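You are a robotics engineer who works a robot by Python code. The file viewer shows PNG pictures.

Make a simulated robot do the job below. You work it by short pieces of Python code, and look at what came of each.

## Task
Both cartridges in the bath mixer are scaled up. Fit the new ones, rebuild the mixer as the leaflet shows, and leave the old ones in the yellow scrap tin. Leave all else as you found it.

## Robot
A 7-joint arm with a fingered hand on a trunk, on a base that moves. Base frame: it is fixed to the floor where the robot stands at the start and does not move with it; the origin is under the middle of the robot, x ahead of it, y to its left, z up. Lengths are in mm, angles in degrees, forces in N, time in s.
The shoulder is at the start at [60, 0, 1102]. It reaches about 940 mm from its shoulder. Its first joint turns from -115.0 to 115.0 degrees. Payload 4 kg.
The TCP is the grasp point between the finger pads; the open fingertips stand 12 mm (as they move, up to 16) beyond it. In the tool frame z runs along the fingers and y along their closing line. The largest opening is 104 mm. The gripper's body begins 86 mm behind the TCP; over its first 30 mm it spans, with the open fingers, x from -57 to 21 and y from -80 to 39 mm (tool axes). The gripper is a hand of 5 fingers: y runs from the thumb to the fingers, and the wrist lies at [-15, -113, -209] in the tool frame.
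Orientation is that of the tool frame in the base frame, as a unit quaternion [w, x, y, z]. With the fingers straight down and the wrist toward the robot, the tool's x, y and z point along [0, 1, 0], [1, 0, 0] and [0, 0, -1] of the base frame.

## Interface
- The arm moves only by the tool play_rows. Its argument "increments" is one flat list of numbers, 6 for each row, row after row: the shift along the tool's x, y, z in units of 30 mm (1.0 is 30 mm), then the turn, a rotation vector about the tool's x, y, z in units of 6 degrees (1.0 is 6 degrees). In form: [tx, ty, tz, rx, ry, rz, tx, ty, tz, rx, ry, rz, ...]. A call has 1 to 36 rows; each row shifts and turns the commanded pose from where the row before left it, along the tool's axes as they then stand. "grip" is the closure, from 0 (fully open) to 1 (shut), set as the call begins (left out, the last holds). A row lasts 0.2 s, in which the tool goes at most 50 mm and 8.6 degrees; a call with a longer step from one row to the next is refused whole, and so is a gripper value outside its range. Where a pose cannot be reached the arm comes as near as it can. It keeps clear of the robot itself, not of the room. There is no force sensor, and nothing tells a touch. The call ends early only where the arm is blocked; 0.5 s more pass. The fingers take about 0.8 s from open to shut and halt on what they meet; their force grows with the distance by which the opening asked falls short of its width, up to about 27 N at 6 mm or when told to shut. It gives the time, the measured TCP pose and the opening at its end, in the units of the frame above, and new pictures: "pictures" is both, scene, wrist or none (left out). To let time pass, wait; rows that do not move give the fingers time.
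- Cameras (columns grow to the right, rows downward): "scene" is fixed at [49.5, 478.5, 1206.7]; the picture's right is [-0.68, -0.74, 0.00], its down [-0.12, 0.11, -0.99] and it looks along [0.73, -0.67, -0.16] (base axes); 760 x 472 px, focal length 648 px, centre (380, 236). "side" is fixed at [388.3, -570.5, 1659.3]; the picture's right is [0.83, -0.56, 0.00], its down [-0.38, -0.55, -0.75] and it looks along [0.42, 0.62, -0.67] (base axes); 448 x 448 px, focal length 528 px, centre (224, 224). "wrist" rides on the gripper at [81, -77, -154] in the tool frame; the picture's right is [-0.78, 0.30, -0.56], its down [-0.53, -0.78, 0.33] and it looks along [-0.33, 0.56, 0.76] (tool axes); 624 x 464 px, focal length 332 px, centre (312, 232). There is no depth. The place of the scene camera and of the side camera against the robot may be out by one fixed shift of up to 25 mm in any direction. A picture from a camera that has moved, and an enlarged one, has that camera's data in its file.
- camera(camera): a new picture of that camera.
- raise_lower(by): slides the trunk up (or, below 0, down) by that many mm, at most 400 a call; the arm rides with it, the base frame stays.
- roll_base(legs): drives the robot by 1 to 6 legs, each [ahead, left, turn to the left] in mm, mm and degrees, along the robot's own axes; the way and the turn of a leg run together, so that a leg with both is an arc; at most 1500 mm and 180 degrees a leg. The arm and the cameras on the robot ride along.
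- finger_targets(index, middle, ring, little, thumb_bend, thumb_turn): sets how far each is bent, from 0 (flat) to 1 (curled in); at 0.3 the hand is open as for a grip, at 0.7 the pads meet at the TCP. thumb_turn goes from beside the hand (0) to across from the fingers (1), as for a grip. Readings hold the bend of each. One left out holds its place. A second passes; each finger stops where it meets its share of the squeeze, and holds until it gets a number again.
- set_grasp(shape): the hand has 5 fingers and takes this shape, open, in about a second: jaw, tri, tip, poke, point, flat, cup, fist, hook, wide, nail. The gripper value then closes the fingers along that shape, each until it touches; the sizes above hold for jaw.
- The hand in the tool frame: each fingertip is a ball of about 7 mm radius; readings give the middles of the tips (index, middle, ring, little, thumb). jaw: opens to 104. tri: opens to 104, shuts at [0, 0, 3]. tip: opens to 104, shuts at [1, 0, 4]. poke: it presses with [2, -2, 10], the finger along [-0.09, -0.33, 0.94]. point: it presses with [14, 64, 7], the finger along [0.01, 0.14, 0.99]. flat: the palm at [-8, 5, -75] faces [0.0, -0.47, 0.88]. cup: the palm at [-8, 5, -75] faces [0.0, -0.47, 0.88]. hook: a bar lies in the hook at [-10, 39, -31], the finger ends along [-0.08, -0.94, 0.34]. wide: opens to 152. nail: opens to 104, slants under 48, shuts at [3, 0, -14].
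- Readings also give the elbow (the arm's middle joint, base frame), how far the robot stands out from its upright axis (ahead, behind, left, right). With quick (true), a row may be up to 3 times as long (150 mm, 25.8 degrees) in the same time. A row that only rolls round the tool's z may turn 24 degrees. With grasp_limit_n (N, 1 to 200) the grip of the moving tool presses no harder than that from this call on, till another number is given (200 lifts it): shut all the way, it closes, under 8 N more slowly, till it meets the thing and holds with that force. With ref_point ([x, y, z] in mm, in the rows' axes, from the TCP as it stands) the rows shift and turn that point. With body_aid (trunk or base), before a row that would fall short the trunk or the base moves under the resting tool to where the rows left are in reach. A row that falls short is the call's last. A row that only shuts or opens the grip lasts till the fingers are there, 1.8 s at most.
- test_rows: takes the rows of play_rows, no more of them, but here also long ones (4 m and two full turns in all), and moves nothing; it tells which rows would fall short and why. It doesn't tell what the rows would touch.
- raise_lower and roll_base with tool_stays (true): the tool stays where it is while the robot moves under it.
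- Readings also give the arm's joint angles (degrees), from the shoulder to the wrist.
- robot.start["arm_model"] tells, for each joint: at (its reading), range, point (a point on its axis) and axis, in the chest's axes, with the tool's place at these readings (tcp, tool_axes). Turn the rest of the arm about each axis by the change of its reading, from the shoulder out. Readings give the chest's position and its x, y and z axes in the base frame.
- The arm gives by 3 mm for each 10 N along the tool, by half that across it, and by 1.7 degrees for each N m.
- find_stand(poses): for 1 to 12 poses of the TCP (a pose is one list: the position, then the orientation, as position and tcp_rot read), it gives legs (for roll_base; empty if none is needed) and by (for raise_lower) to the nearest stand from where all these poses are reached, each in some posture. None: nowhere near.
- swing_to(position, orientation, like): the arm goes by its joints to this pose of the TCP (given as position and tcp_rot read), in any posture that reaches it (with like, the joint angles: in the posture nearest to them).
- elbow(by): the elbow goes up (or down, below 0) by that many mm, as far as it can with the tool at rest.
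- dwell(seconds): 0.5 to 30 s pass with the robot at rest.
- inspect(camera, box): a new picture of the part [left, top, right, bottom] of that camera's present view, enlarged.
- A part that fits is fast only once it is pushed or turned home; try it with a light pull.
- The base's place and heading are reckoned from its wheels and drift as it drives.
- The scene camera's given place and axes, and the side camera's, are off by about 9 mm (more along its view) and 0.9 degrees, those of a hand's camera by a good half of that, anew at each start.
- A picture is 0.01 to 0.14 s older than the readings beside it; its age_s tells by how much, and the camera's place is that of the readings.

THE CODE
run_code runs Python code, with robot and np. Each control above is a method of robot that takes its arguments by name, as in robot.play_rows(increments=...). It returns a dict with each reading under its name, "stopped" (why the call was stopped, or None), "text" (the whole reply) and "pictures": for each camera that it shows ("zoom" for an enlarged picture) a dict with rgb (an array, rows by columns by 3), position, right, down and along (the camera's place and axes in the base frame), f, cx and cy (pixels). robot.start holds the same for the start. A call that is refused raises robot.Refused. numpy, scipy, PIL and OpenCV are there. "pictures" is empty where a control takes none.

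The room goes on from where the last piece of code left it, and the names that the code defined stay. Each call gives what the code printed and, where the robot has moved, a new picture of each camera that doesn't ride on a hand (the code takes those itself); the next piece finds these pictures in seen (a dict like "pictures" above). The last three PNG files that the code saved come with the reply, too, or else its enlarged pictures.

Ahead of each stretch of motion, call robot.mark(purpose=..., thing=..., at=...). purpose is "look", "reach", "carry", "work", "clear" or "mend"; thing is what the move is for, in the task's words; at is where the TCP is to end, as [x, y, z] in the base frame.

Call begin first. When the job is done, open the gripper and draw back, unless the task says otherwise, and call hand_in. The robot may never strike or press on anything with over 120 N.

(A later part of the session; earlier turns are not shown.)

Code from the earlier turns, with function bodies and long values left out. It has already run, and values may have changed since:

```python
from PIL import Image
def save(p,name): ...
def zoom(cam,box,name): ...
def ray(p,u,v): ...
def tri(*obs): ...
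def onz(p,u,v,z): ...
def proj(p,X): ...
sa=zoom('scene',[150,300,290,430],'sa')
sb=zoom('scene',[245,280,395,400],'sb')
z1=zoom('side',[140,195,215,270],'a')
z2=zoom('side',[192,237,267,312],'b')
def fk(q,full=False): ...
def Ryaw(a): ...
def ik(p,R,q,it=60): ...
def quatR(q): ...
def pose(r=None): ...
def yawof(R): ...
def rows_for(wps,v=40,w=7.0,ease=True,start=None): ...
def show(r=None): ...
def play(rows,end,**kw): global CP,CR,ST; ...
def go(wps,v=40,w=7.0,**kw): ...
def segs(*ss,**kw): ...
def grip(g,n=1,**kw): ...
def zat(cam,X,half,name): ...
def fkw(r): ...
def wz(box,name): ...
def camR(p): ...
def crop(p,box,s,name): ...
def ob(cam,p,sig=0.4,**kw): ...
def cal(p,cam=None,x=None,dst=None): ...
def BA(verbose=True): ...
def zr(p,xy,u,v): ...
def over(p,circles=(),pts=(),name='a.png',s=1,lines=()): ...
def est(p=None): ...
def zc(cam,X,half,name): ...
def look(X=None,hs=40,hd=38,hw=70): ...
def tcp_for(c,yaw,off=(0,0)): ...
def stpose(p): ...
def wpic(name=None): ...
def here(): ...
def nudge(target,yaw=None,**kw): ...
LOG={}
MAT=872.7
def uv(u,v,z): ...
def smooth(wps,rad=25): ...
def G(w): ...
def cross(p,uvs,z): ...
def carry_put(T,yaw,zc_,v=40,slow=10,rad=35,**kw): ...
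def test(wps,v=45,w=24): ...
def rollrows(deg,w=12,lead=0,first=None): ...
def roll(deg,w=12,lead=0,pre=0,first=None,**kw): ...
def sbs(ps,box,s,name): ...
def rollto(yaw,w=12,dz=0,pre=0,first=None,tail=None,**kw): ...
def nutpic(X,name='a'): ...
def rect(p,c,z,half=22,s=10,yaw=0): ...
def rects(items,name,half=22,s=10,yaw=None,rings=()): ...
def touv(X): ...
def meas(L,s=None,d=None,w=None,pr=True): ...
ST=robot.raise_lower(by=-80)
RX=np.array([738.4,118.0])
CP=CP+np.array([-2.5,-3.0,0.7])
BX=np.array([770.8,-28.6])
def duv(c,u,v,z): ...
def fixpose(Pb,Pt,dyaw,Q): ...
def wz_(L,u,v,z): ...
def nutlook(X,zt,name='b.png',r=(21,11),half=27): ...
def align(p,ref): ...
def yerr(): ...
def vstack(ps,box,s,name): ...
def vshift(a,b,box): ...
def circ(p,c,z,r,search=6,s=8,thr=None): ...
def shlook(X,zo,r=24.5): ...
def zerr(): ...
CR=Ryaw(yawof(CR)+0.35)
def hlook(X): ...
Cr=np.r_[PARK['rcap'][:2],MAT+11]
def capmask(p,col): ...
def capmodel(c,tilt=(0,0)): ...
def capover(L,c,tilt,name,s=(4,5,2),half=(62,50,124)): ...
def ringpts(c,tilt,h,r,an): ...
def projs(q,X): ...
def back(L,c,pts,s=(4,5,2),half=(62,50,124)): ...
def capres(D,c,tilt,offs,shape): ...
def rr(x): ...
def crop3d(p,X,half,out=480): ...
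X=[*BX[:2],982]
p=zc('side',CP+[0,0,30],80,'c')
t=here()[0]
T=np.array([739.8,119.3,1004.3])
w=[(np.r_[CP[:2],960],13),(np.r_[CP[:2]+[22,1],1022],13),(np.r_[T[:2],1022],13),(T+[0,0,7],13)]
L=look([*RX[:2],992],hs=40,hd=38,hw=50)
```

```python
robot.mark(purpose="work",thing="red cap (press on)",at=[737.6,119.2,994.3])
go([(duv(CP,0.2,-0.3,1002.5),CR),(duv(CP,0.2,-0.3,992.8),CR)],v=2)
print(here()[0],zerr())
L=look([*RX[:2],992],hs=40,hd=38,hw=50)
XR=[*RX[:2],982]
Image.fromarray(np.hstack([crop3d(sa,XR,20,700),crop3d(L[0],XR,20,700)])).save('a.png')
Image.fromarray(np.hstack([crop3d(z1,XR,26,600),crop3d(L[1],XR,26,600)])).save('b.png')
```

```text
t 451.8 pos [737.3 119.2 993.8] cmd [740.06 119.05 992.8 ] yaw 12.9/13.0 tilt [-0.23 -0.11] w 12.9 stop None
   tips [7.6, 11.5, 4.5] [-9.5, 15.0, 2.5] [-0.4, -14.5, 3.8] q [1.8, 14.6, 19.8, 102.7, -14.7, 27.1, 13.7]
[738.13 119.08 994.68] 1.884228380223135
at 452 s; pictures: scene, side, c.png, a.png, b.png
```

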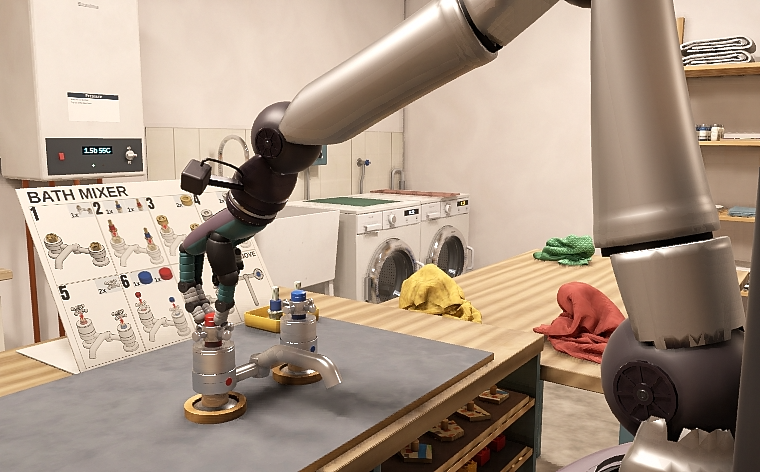

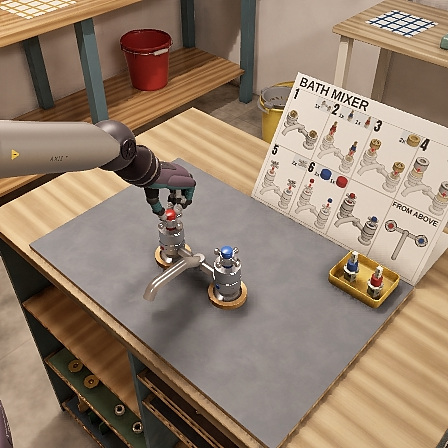

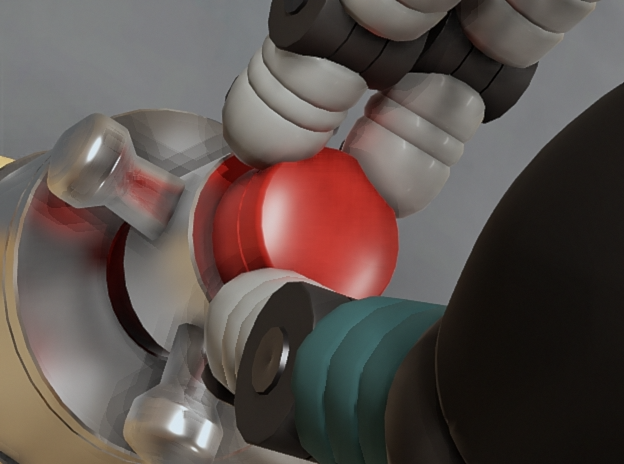

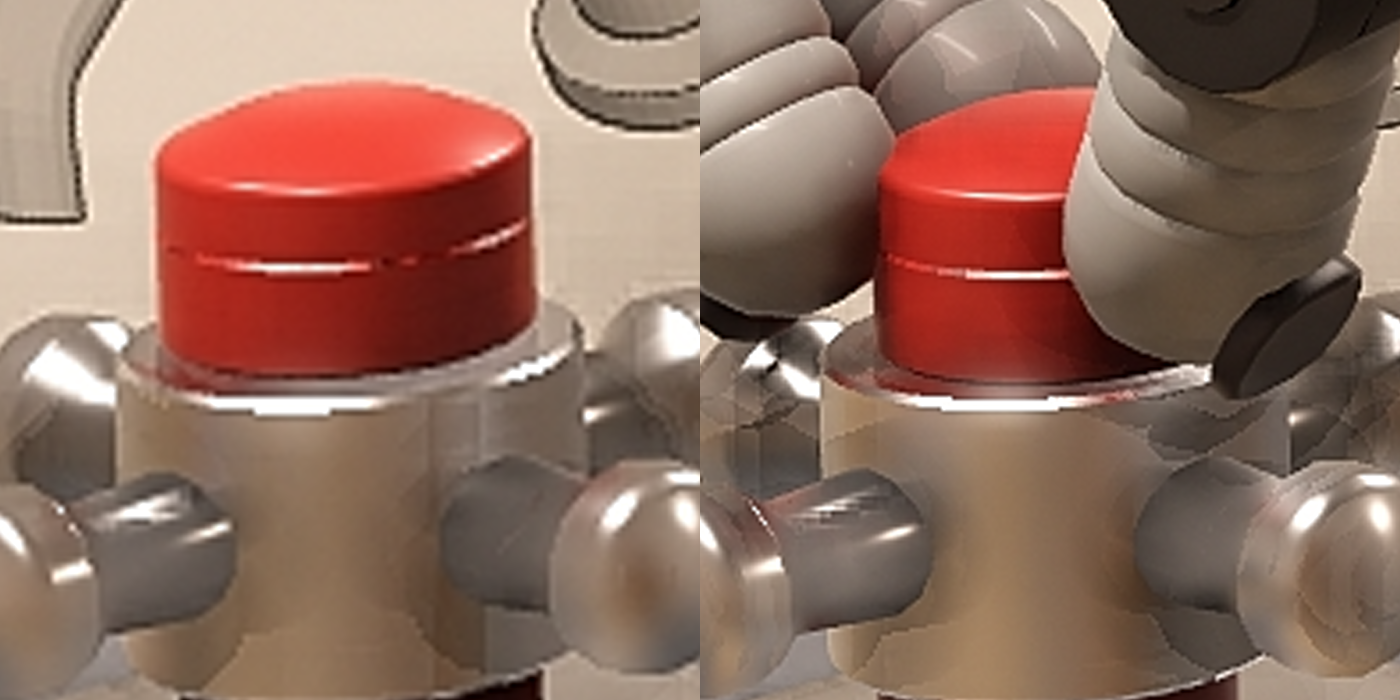

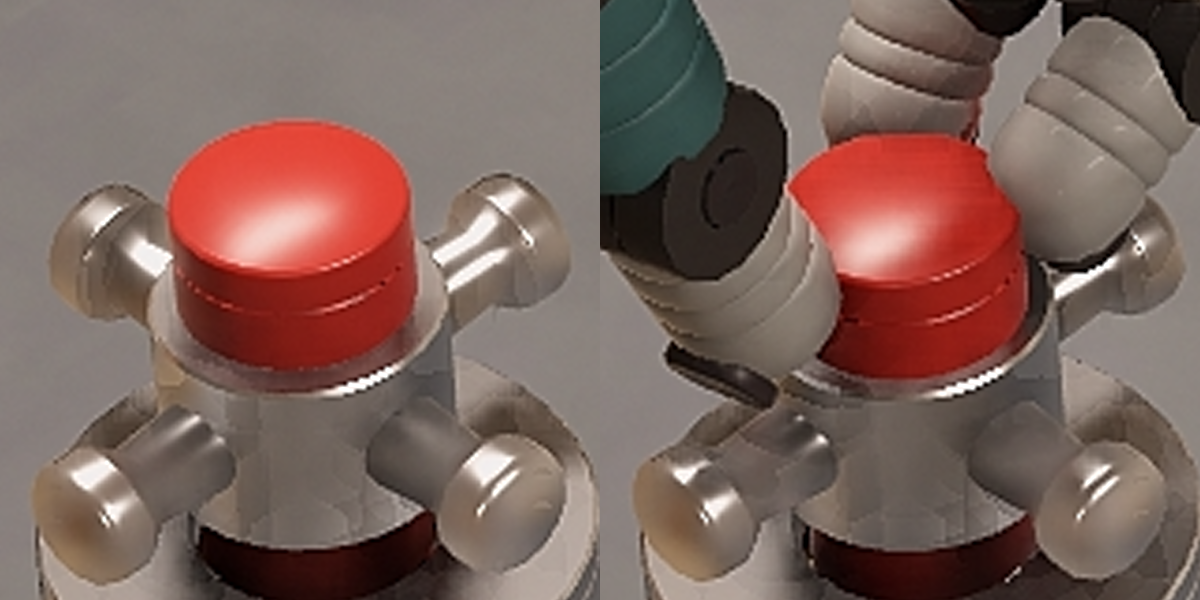

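```python
LOG['rcap_in']=(here(),CP.copy(),L)
p=zc('scene',[*BX[:2],985],40,'d')
Image.fromarray(np.hstack([crop3d(sb,X,20,700),crop3d(p,X,20,700)])).save('d.png')
q0=LOG['bh_grip'][2][0];q1=LOG['bh_done'][2][0]
Image.fromarray(np.hstack([crop3d(LOG['bcap_up'][2][0],X,20,700),crop3d(q1,X,20,700)])).save('c.png')
```

```text
at 452 s; pictures: d.png, c.png
```

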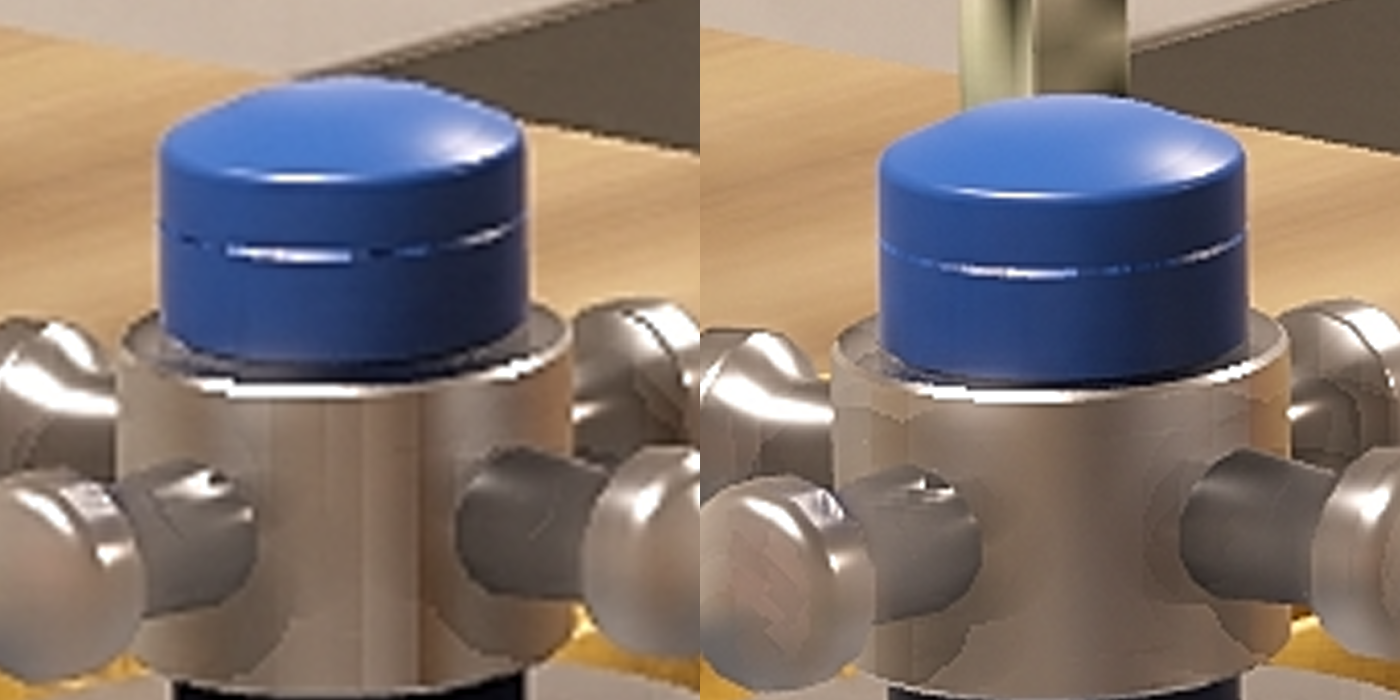

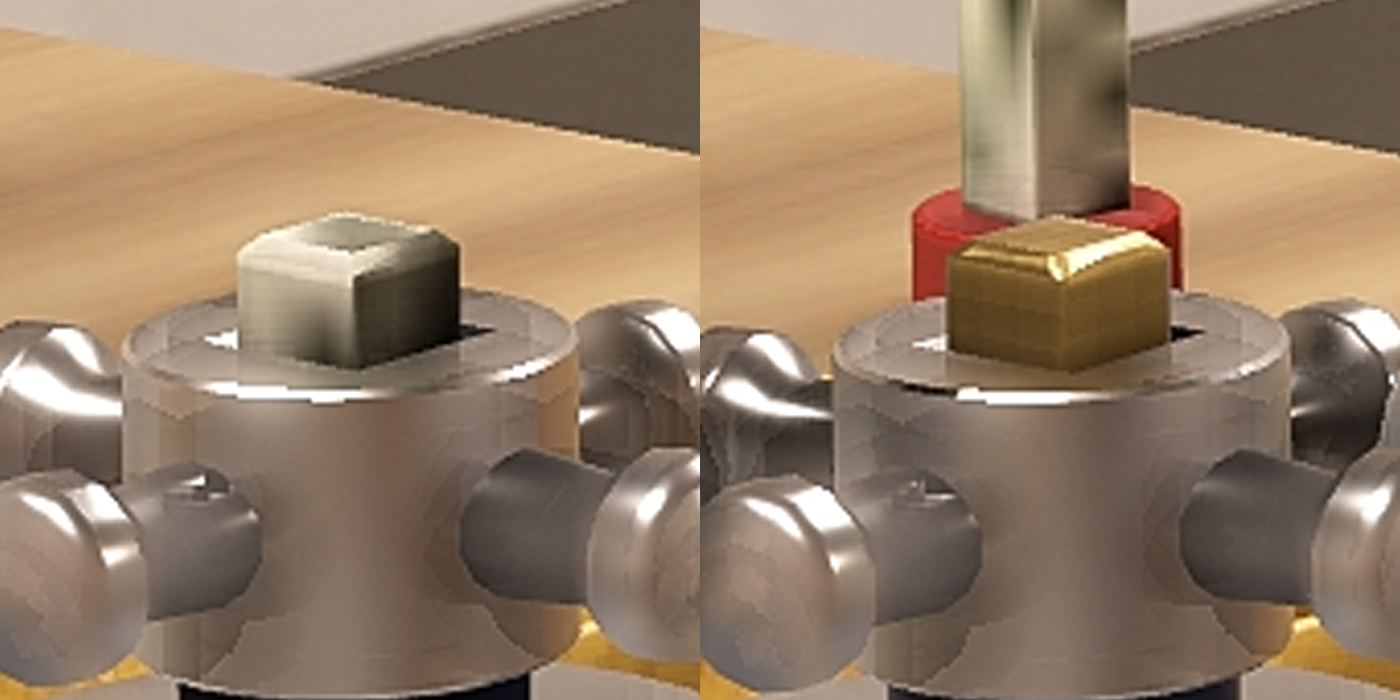

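```python
robot.mark(purpose="work",thing="red cap (light pull to try it)",at=[738,119,995.5])
z0=CP.copy()
go([(CP+[0,0,3.0],CR)],v=1.0)
print(here()[0],zerr())
L2=look([*RX[:2],992],hs=40,hd=38,hw=50)
Image.fromarray(np.hstack([crop3d(L[0],XR,20,700),crop3d(L2[0],XR,20,700)])).save('a.png')
```

```text
t 452.9 pos [738.8 119.1 995.1] cmd [740.06 119.05 995.8 ] yaw 12.9/13.0 tilt [-0.38 -0.29] w 12.8 stop None
   tips [7.6, 11.5, 4.5] [-8.6, 13.7, 3.9] [-0.1, -13.9, 2.7] q [1.8, 14.6, 19.9, 102.4, -14.6, 27.6, 13.7]
Traceback (most recent call last):
  File "code17", line 4, in here
    w=wpic();return stpose(w)
                    ~~~~~~^^^
  File "code16", line 3, in stpose
    st=p['st'];a,Ra=pose(st);b,Rb=fkw(st);ps=[a,b];Rs=[Ra,Rb]
                                  ~~~^^^^
  File "code11", line 3, in fkw
    p,R=fk(np.array(r['joint angles']));C=np.array(r['chest axes']).T
        ~~^^^^^^^^^^^^^^^^^^^^^^^^^^^^^
  File "code7", line 10, in fk
    Ri=Rot.from_rotvec(AX[i]*np.radians(q[i]-q0[i])).as_matrix()
                                             ~~^^^
KeyError: 0
at 453 s; pictures: scene, side
```

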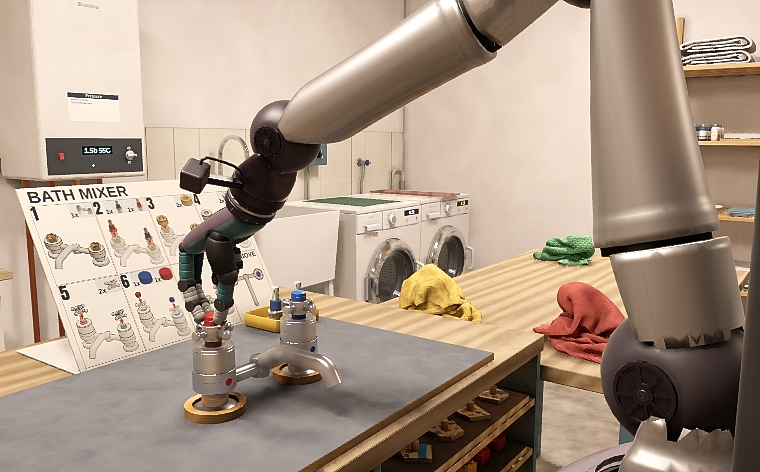

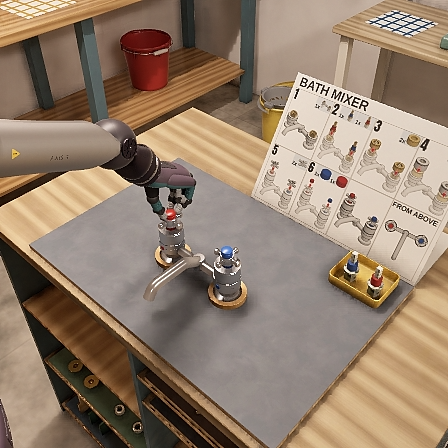

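```python
am=robot.start['arm_model']
q0=np.array(am['at'])
print(here()[0],zerr())
L2=look([*RX[:2],992],hs=40,hd=38,hw=50)
Image.fromarray(np.hstack([crop3d(L[0],XR,20,700),crop3d(L2[0],XR,20,700)])).save('a.png')
```

```text
[738.8  119.34 995.64] -0.15561181876762475
at 453 s; pictures: b.png, c.png, a.png
```

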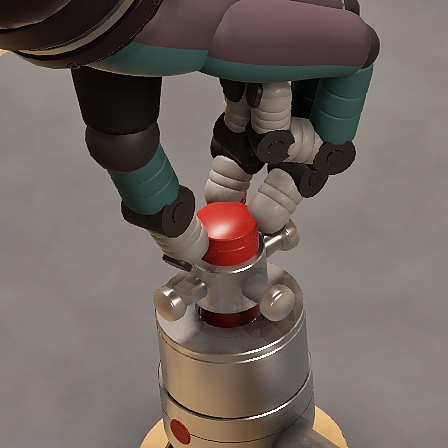

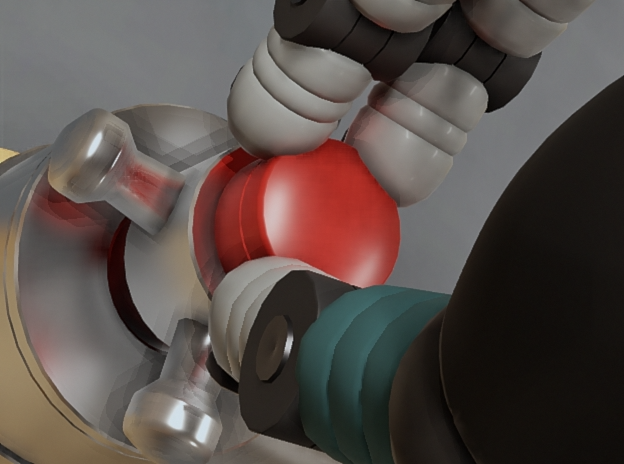

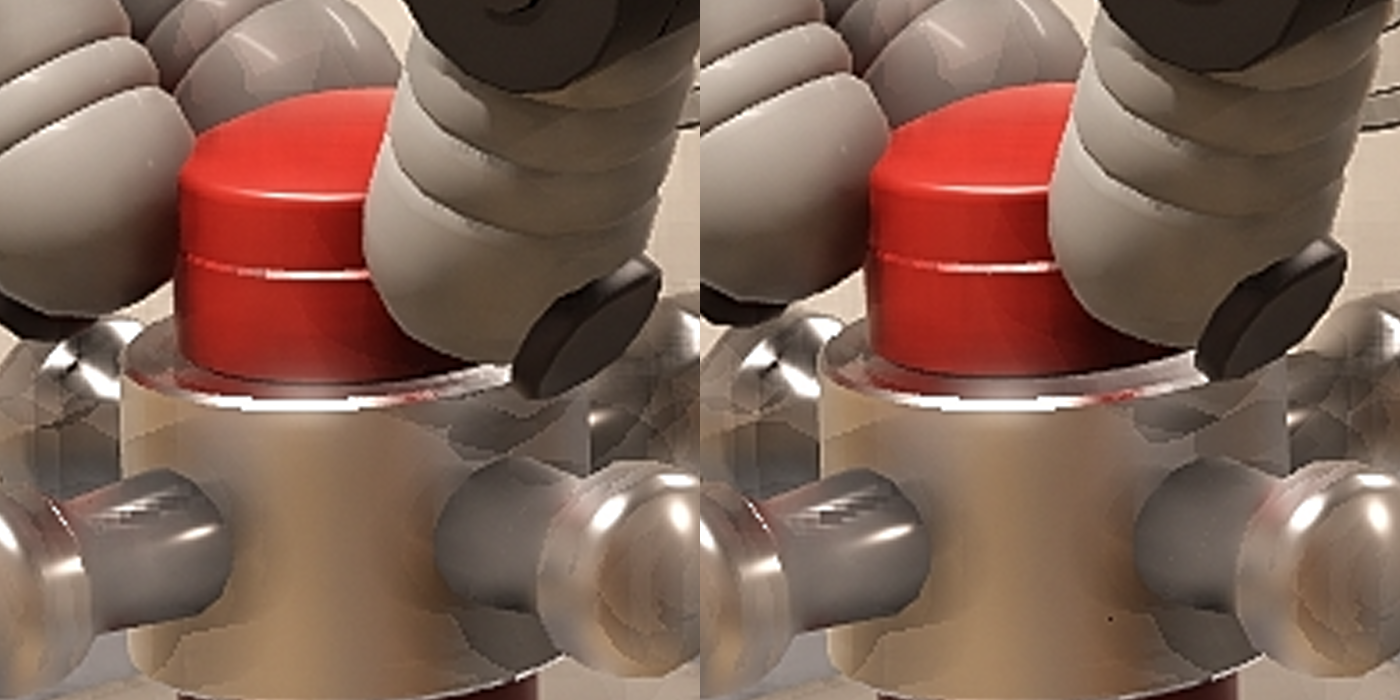

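```python
go([(CP+[0,0,1.5],CR)],v=0.7)
print(here()[0],zerr())
L3=look([*RX[:2],992],hs=40,hd=38,hw=50)
Image.fromarray(np.hstack([crop3d(L2[0],XR,20,700),crop3d(L3[0],XR,20,700)])).save('a.png')
```

```text
t 453.8 pos [738.9 119.2 995.6] cmd [740.06 119.05 997.3 ] yaw 12.9/13.0 tilt [-0.39 -0.13] w 13.9 stop None
   tips [7.6, 11.5, 4.5] [-8.7, 14.0, 3.5] [0.4, -15.0, 2.6] q [1.8, 14.6, 19.9, 102.3, -14.6, 27.7, 13.7]
[738.98 119.47 996.17] -1.1268553260349563
at 454 s; pictures: scene, side, b.png, c.png, a.png
```

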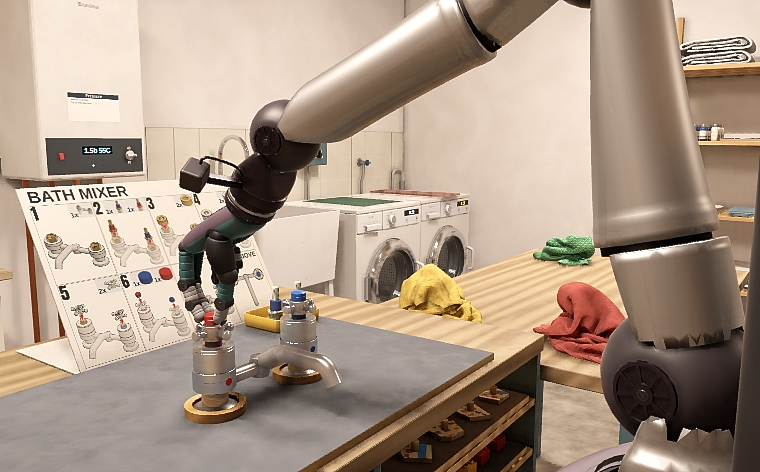

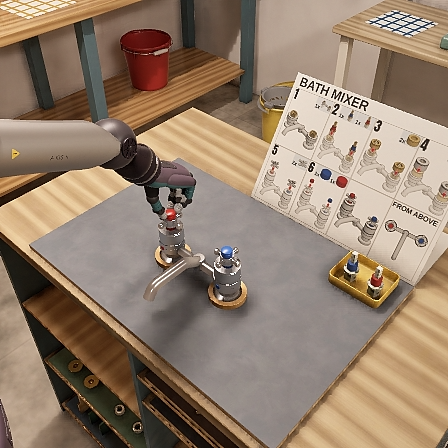

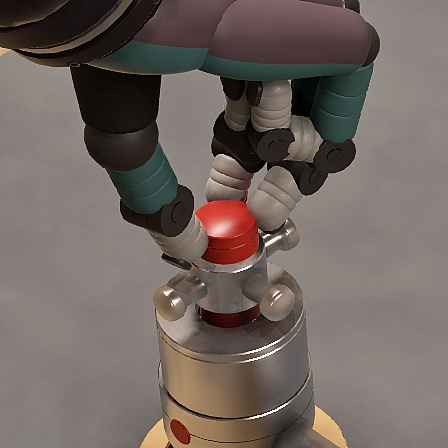

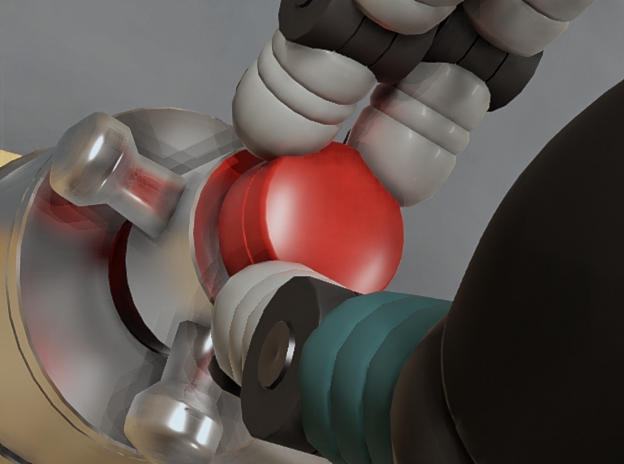

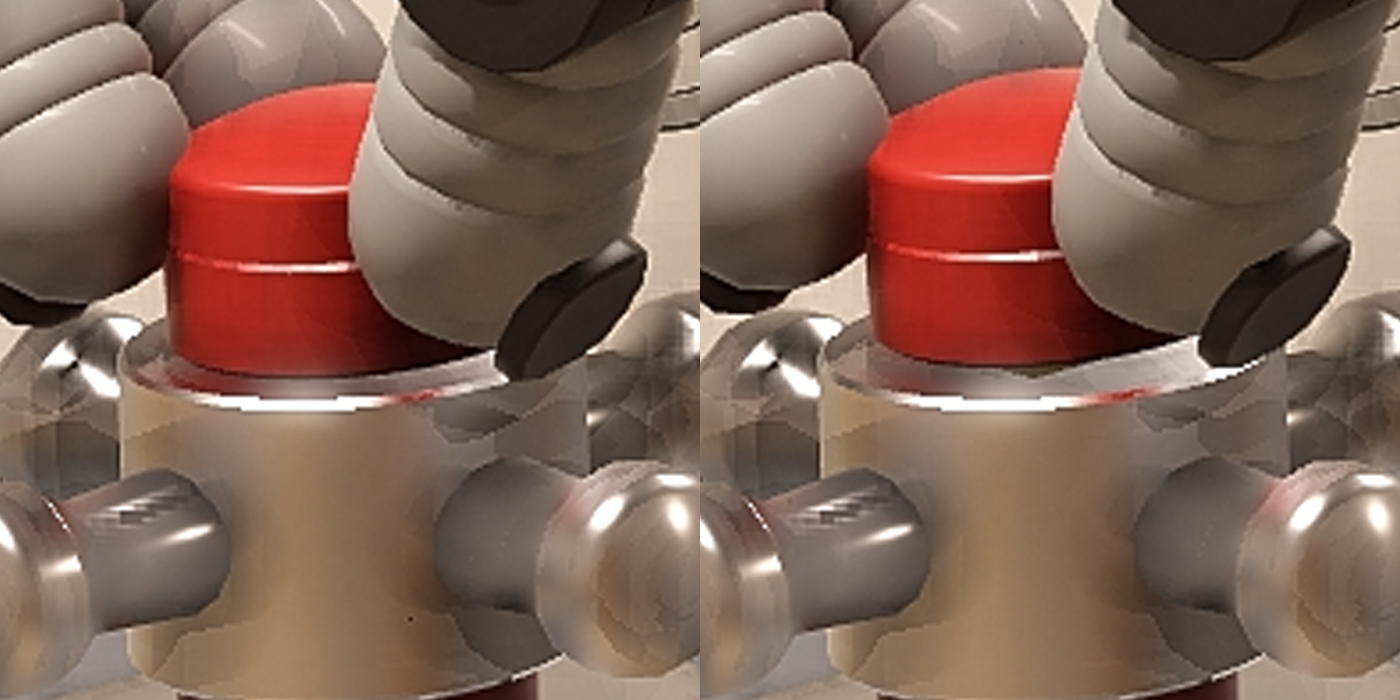

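```python
robot.mark(purpose="work",thing="red cap (press home)",at=[738,119.3,994])
go([(np.r_[CP[:2]+[0,0.4],991.3],CR)],v=2)
print(here()[0],zerr())
L4=look([*RX[:2],992],hs=40,hd=38,hw=50)
Image.fromarray(np.hstack([crop3d(L[0],XR,20,700),crop3d(L4[0],XR,20,700)])).save('a.png')
```

```text
t 455.2 pos [737.7 120.3 994.4] cmd [740.06 119.45 991.3 ] yaw 12.8/13.0 tilt [-0.23 -0.11] w 14.6 stop None
   tips [9.1, 11.8, 3.5] [-7.9, 14.2, 4.0] [0.4, -15.0, 2.6] q [1.5, 14.7, 19.7, 102.7, -14.9, 27.1, 14.1]
[738.46 120.23 994.33] 3.0340567882493588
at 455 s; pictures: scene, side, b.png, c.png, a.png
```

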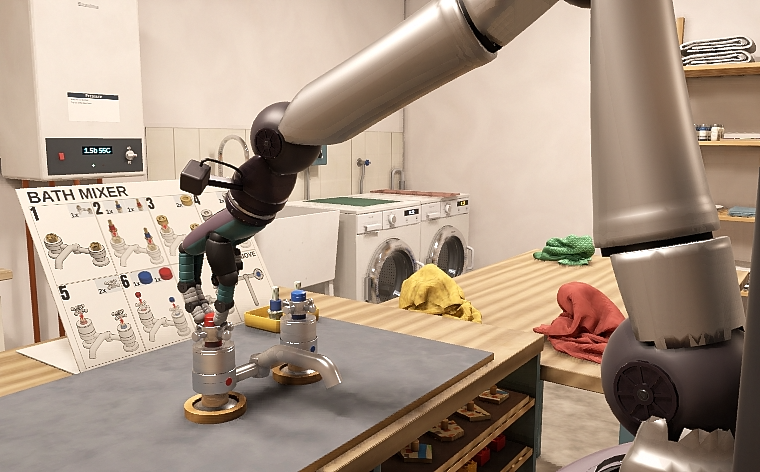

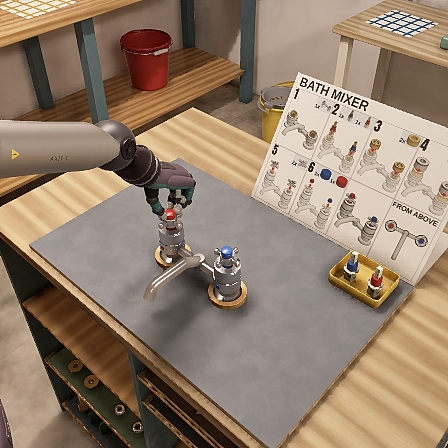

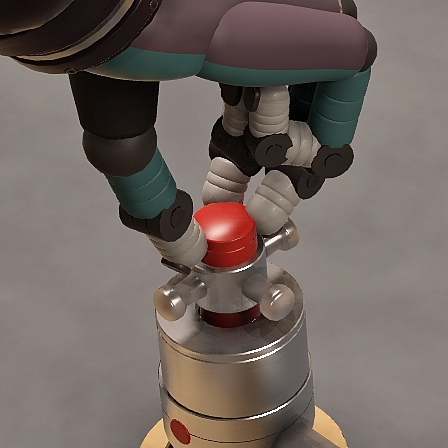

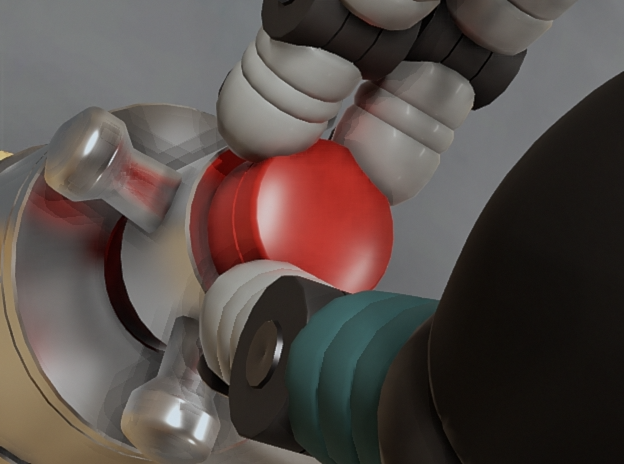

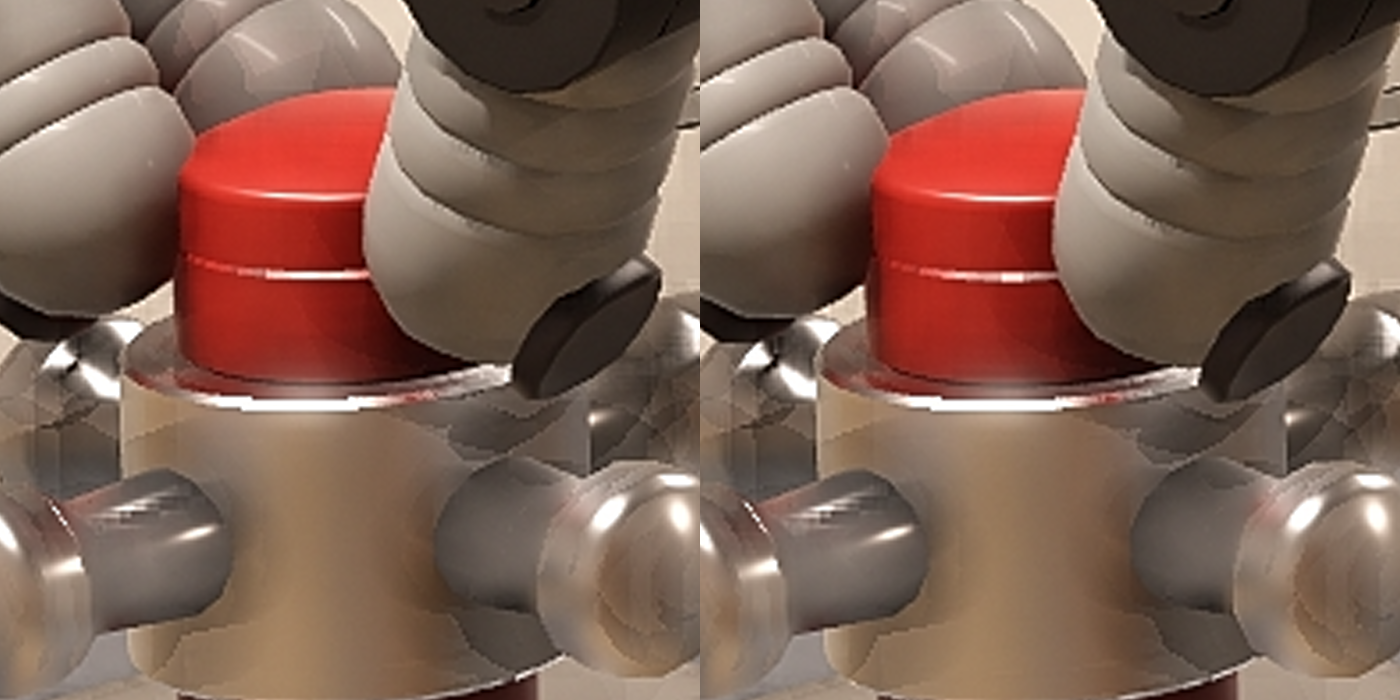

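```python
robot.mark(purpose="clear",thing="red cap",at=[610,125,1110])
rows,end=rows_for([(CP+[0,0,2.2],CR)],v=5)
play(rows+[np.zeros(6)]*2,end,grip=G(46))
print([k for k in ST.keys()])
w=[(np.r_[CP[:2],1060],13),(np.array([610,125,1110.]),13)]
go(smooth(w,30),v=32,grip=0.0)
pr_=zc('scene',[*RX[:2],960],60,'a');pb_=zc('scene',[*BX[:2],960],60,'a')
pr2=zc('scene',[*RX[:2],985],40,'a');pb2=zc('scene',[*BX[:2],985],40,'a')
Image.fromarray(np.vstack([np.hstack([crop3d(sa,XR,22,520),crop3d(pr2,XR,22,520)]),np.hstack([crop3d(sb,X,22,520),crop3d(pb2,X,22,520)])])).save('a.png')
Image.fromarray(np.hstack([crop3d(sa,[*RX[:2],935],68,400),crop3d(pr_,[*RX[:2],935],68,400),crop3d(sb,[*BX[:2],935],68,400),crop3d(pb_,[*BX[:2],935],68,400)])).save('b.png')
p=zc('side',[770,30,930],130,'c')
```

```text
t 456.4 pos [737.3 119.8 994.5] cmd [740.06 119.45 993.5 ] yaw 12.9/13.0 tilt [-0.39 -0.13] w 45.9 stop None
   tips [9.0, 29.8, 4.1] [-7.4, 30.2, 4.0] [-1.7, -31.3, 3.0] q [1.7, 14.6, 19.8, 102.7, -14.6, 27.3, 13.8]
['stopped', 'text', 'time_s', 'position', 'tcp_rot', 'width', 'shape', 'bend', 'fingertips', 'joint angles', 'elbow', "joints allow a turn about the tool's z of", 'trunk travel left (down, up)', 'robot x, y, heading', 'stands out', 'chest position', 'chest axes', 'pictures']
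t 459.0 pos [ 605.8  123.5 1110.9] cmd [ 610.  125. 1110.] yaw 12.9/13.0 tilt [-0.23 -0.11] w 97.0 stop None
   tips [8.4, 58.9, 2.2] [-7.9, 58.7, 3.5] [-0.5, -60.3, 1.4] q [2.9, -13.1, 21.4, 109.2, 1.1, 46.4, 6.2]
at 463 s; pictures: scene, side, a.png, b.png, c.png
```

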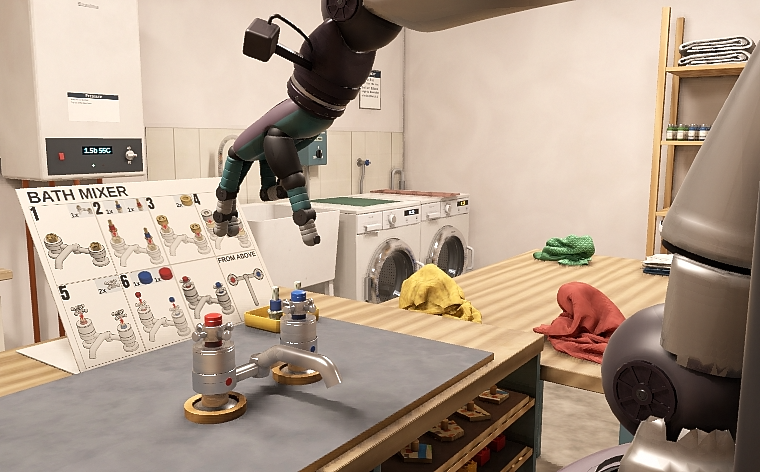

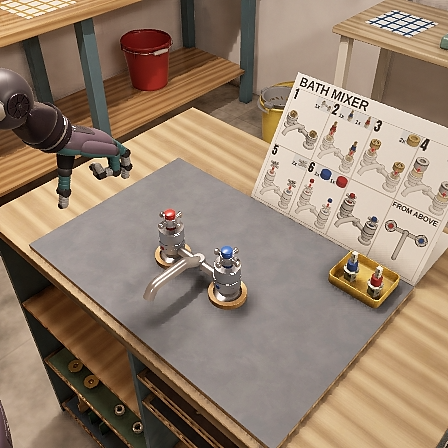

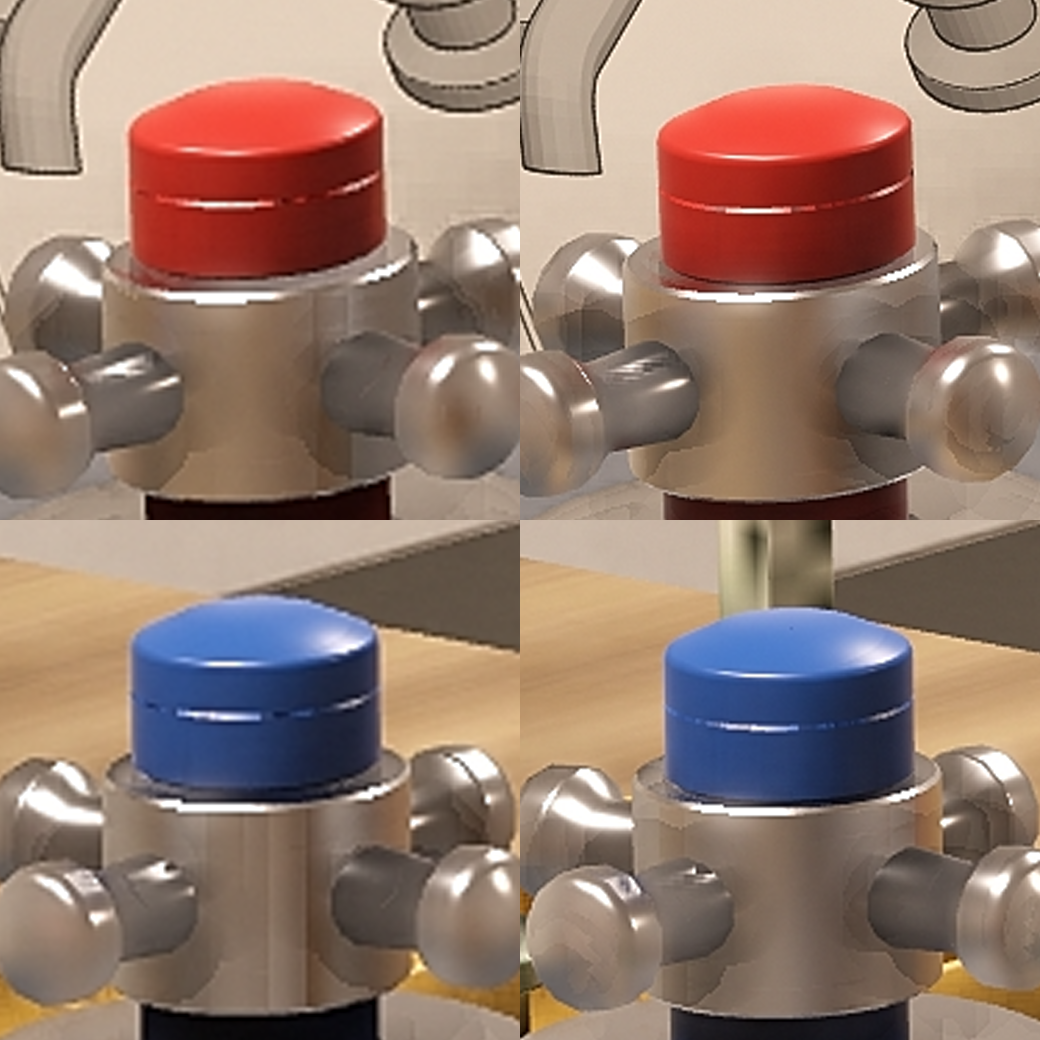

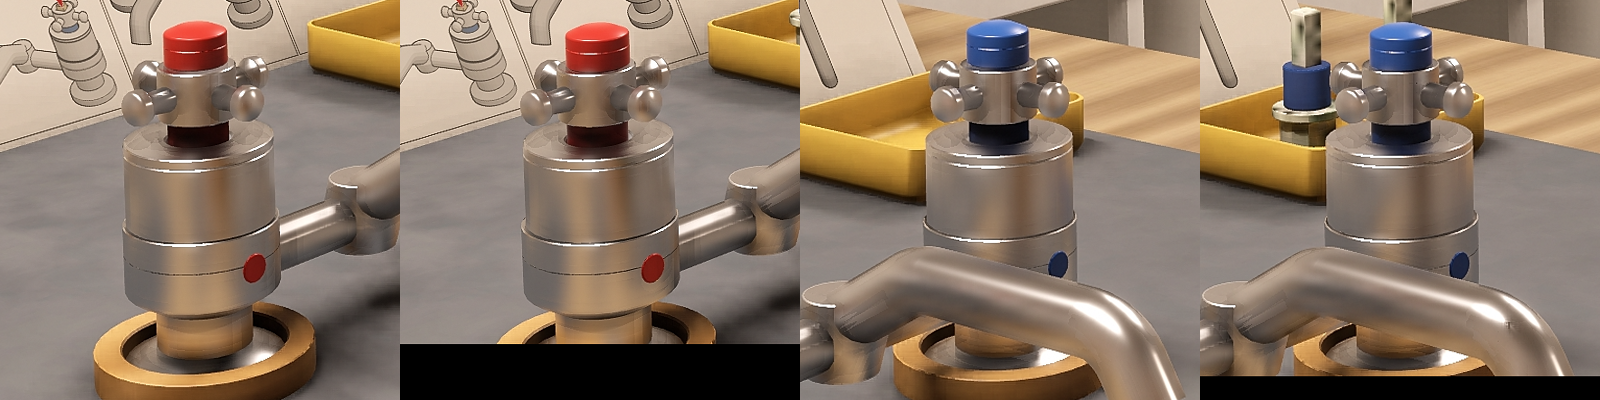

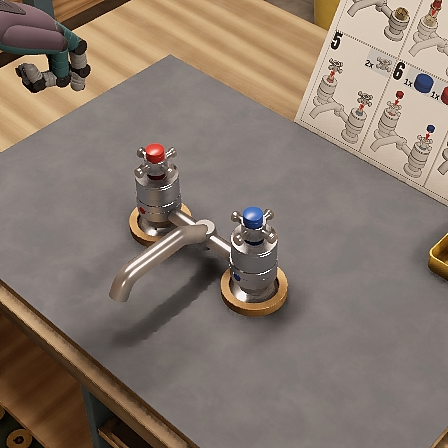

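```python
a=robot.inspect(camera='side',box=[250,65,448,263])['pictures']['zoom'];b=robot.inspect(camera='side',box=[320,235,410,325])['pictures']['zoom']
Image.fromarray(np.hstack([np.asarray(a['rgb']).astype('uint8'),np.asarray(b['rgb']).astype('uint8')])).resize((1344,672),Image.BICUBIC).save('a.png')
s0=robot.start['pictures']
Image.fromarray(np.hstack([np.asarray(s0['side']['rgb']).astype('uint8'),np.asarray(seen['side']['rgb']).astype('uint8')])).save('b.png')
Image.fromarray(np.hstack([np.asarray(s0['scene']['rgb']).astype('uint8'),np.asarray(seen['scene']['rgb']).astype('uint8')])).save('c.png')
```

```text
at 465 s; pictures: a.png, b.png, c.png
```

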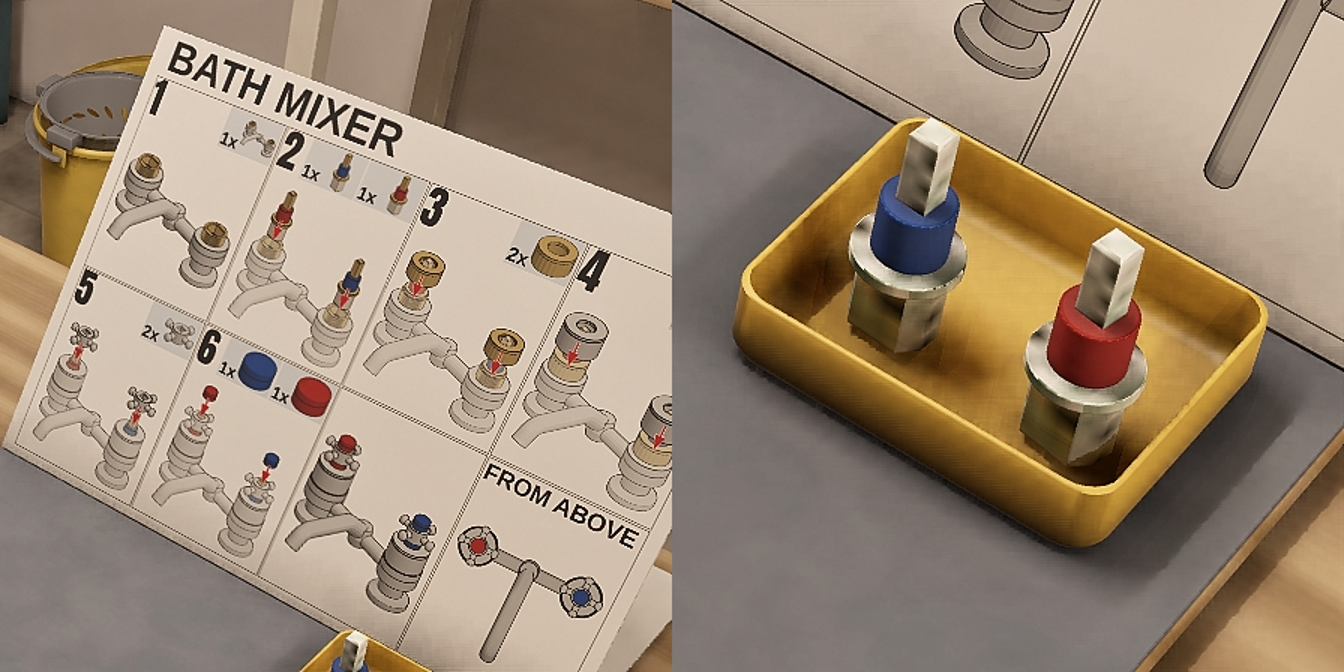

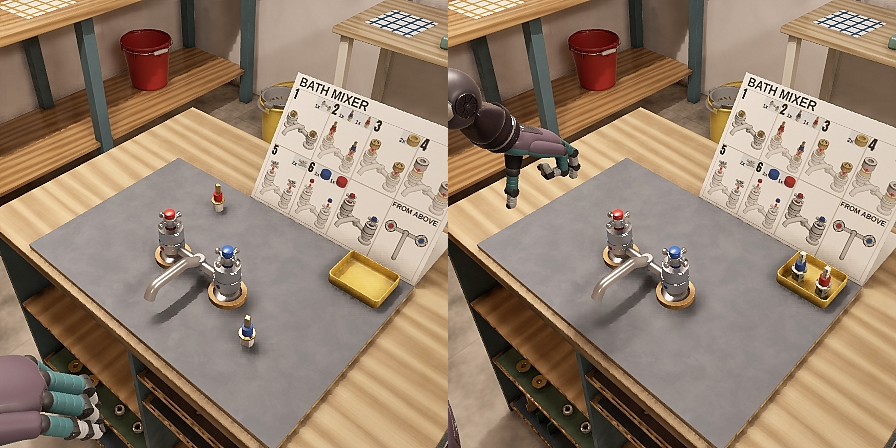

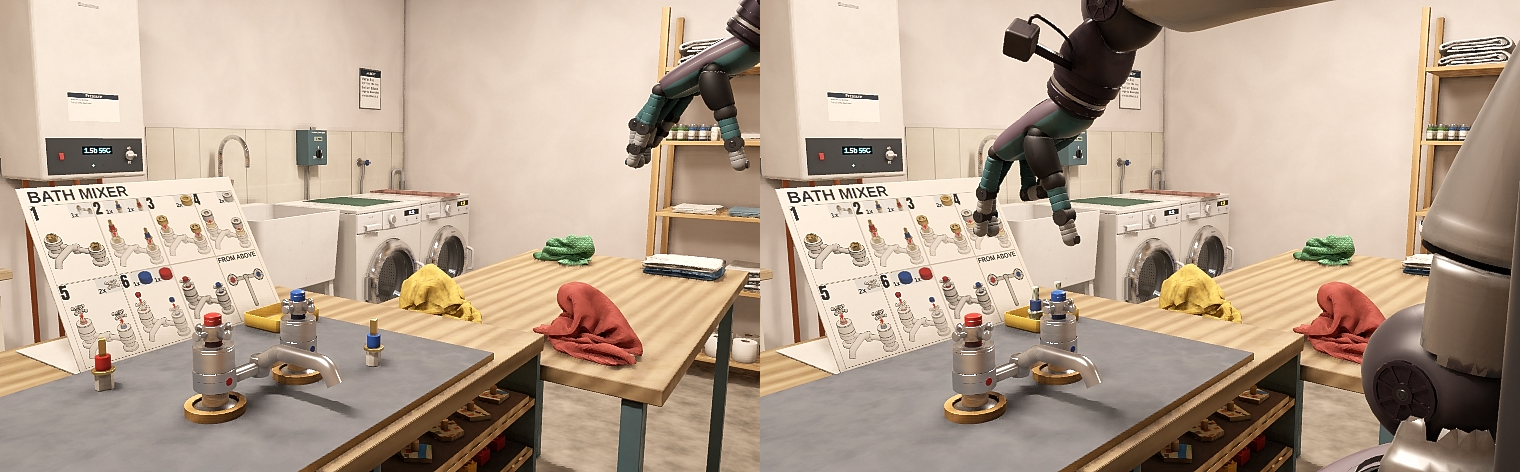

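Request:
hand_in()

```text
Handed in.
```

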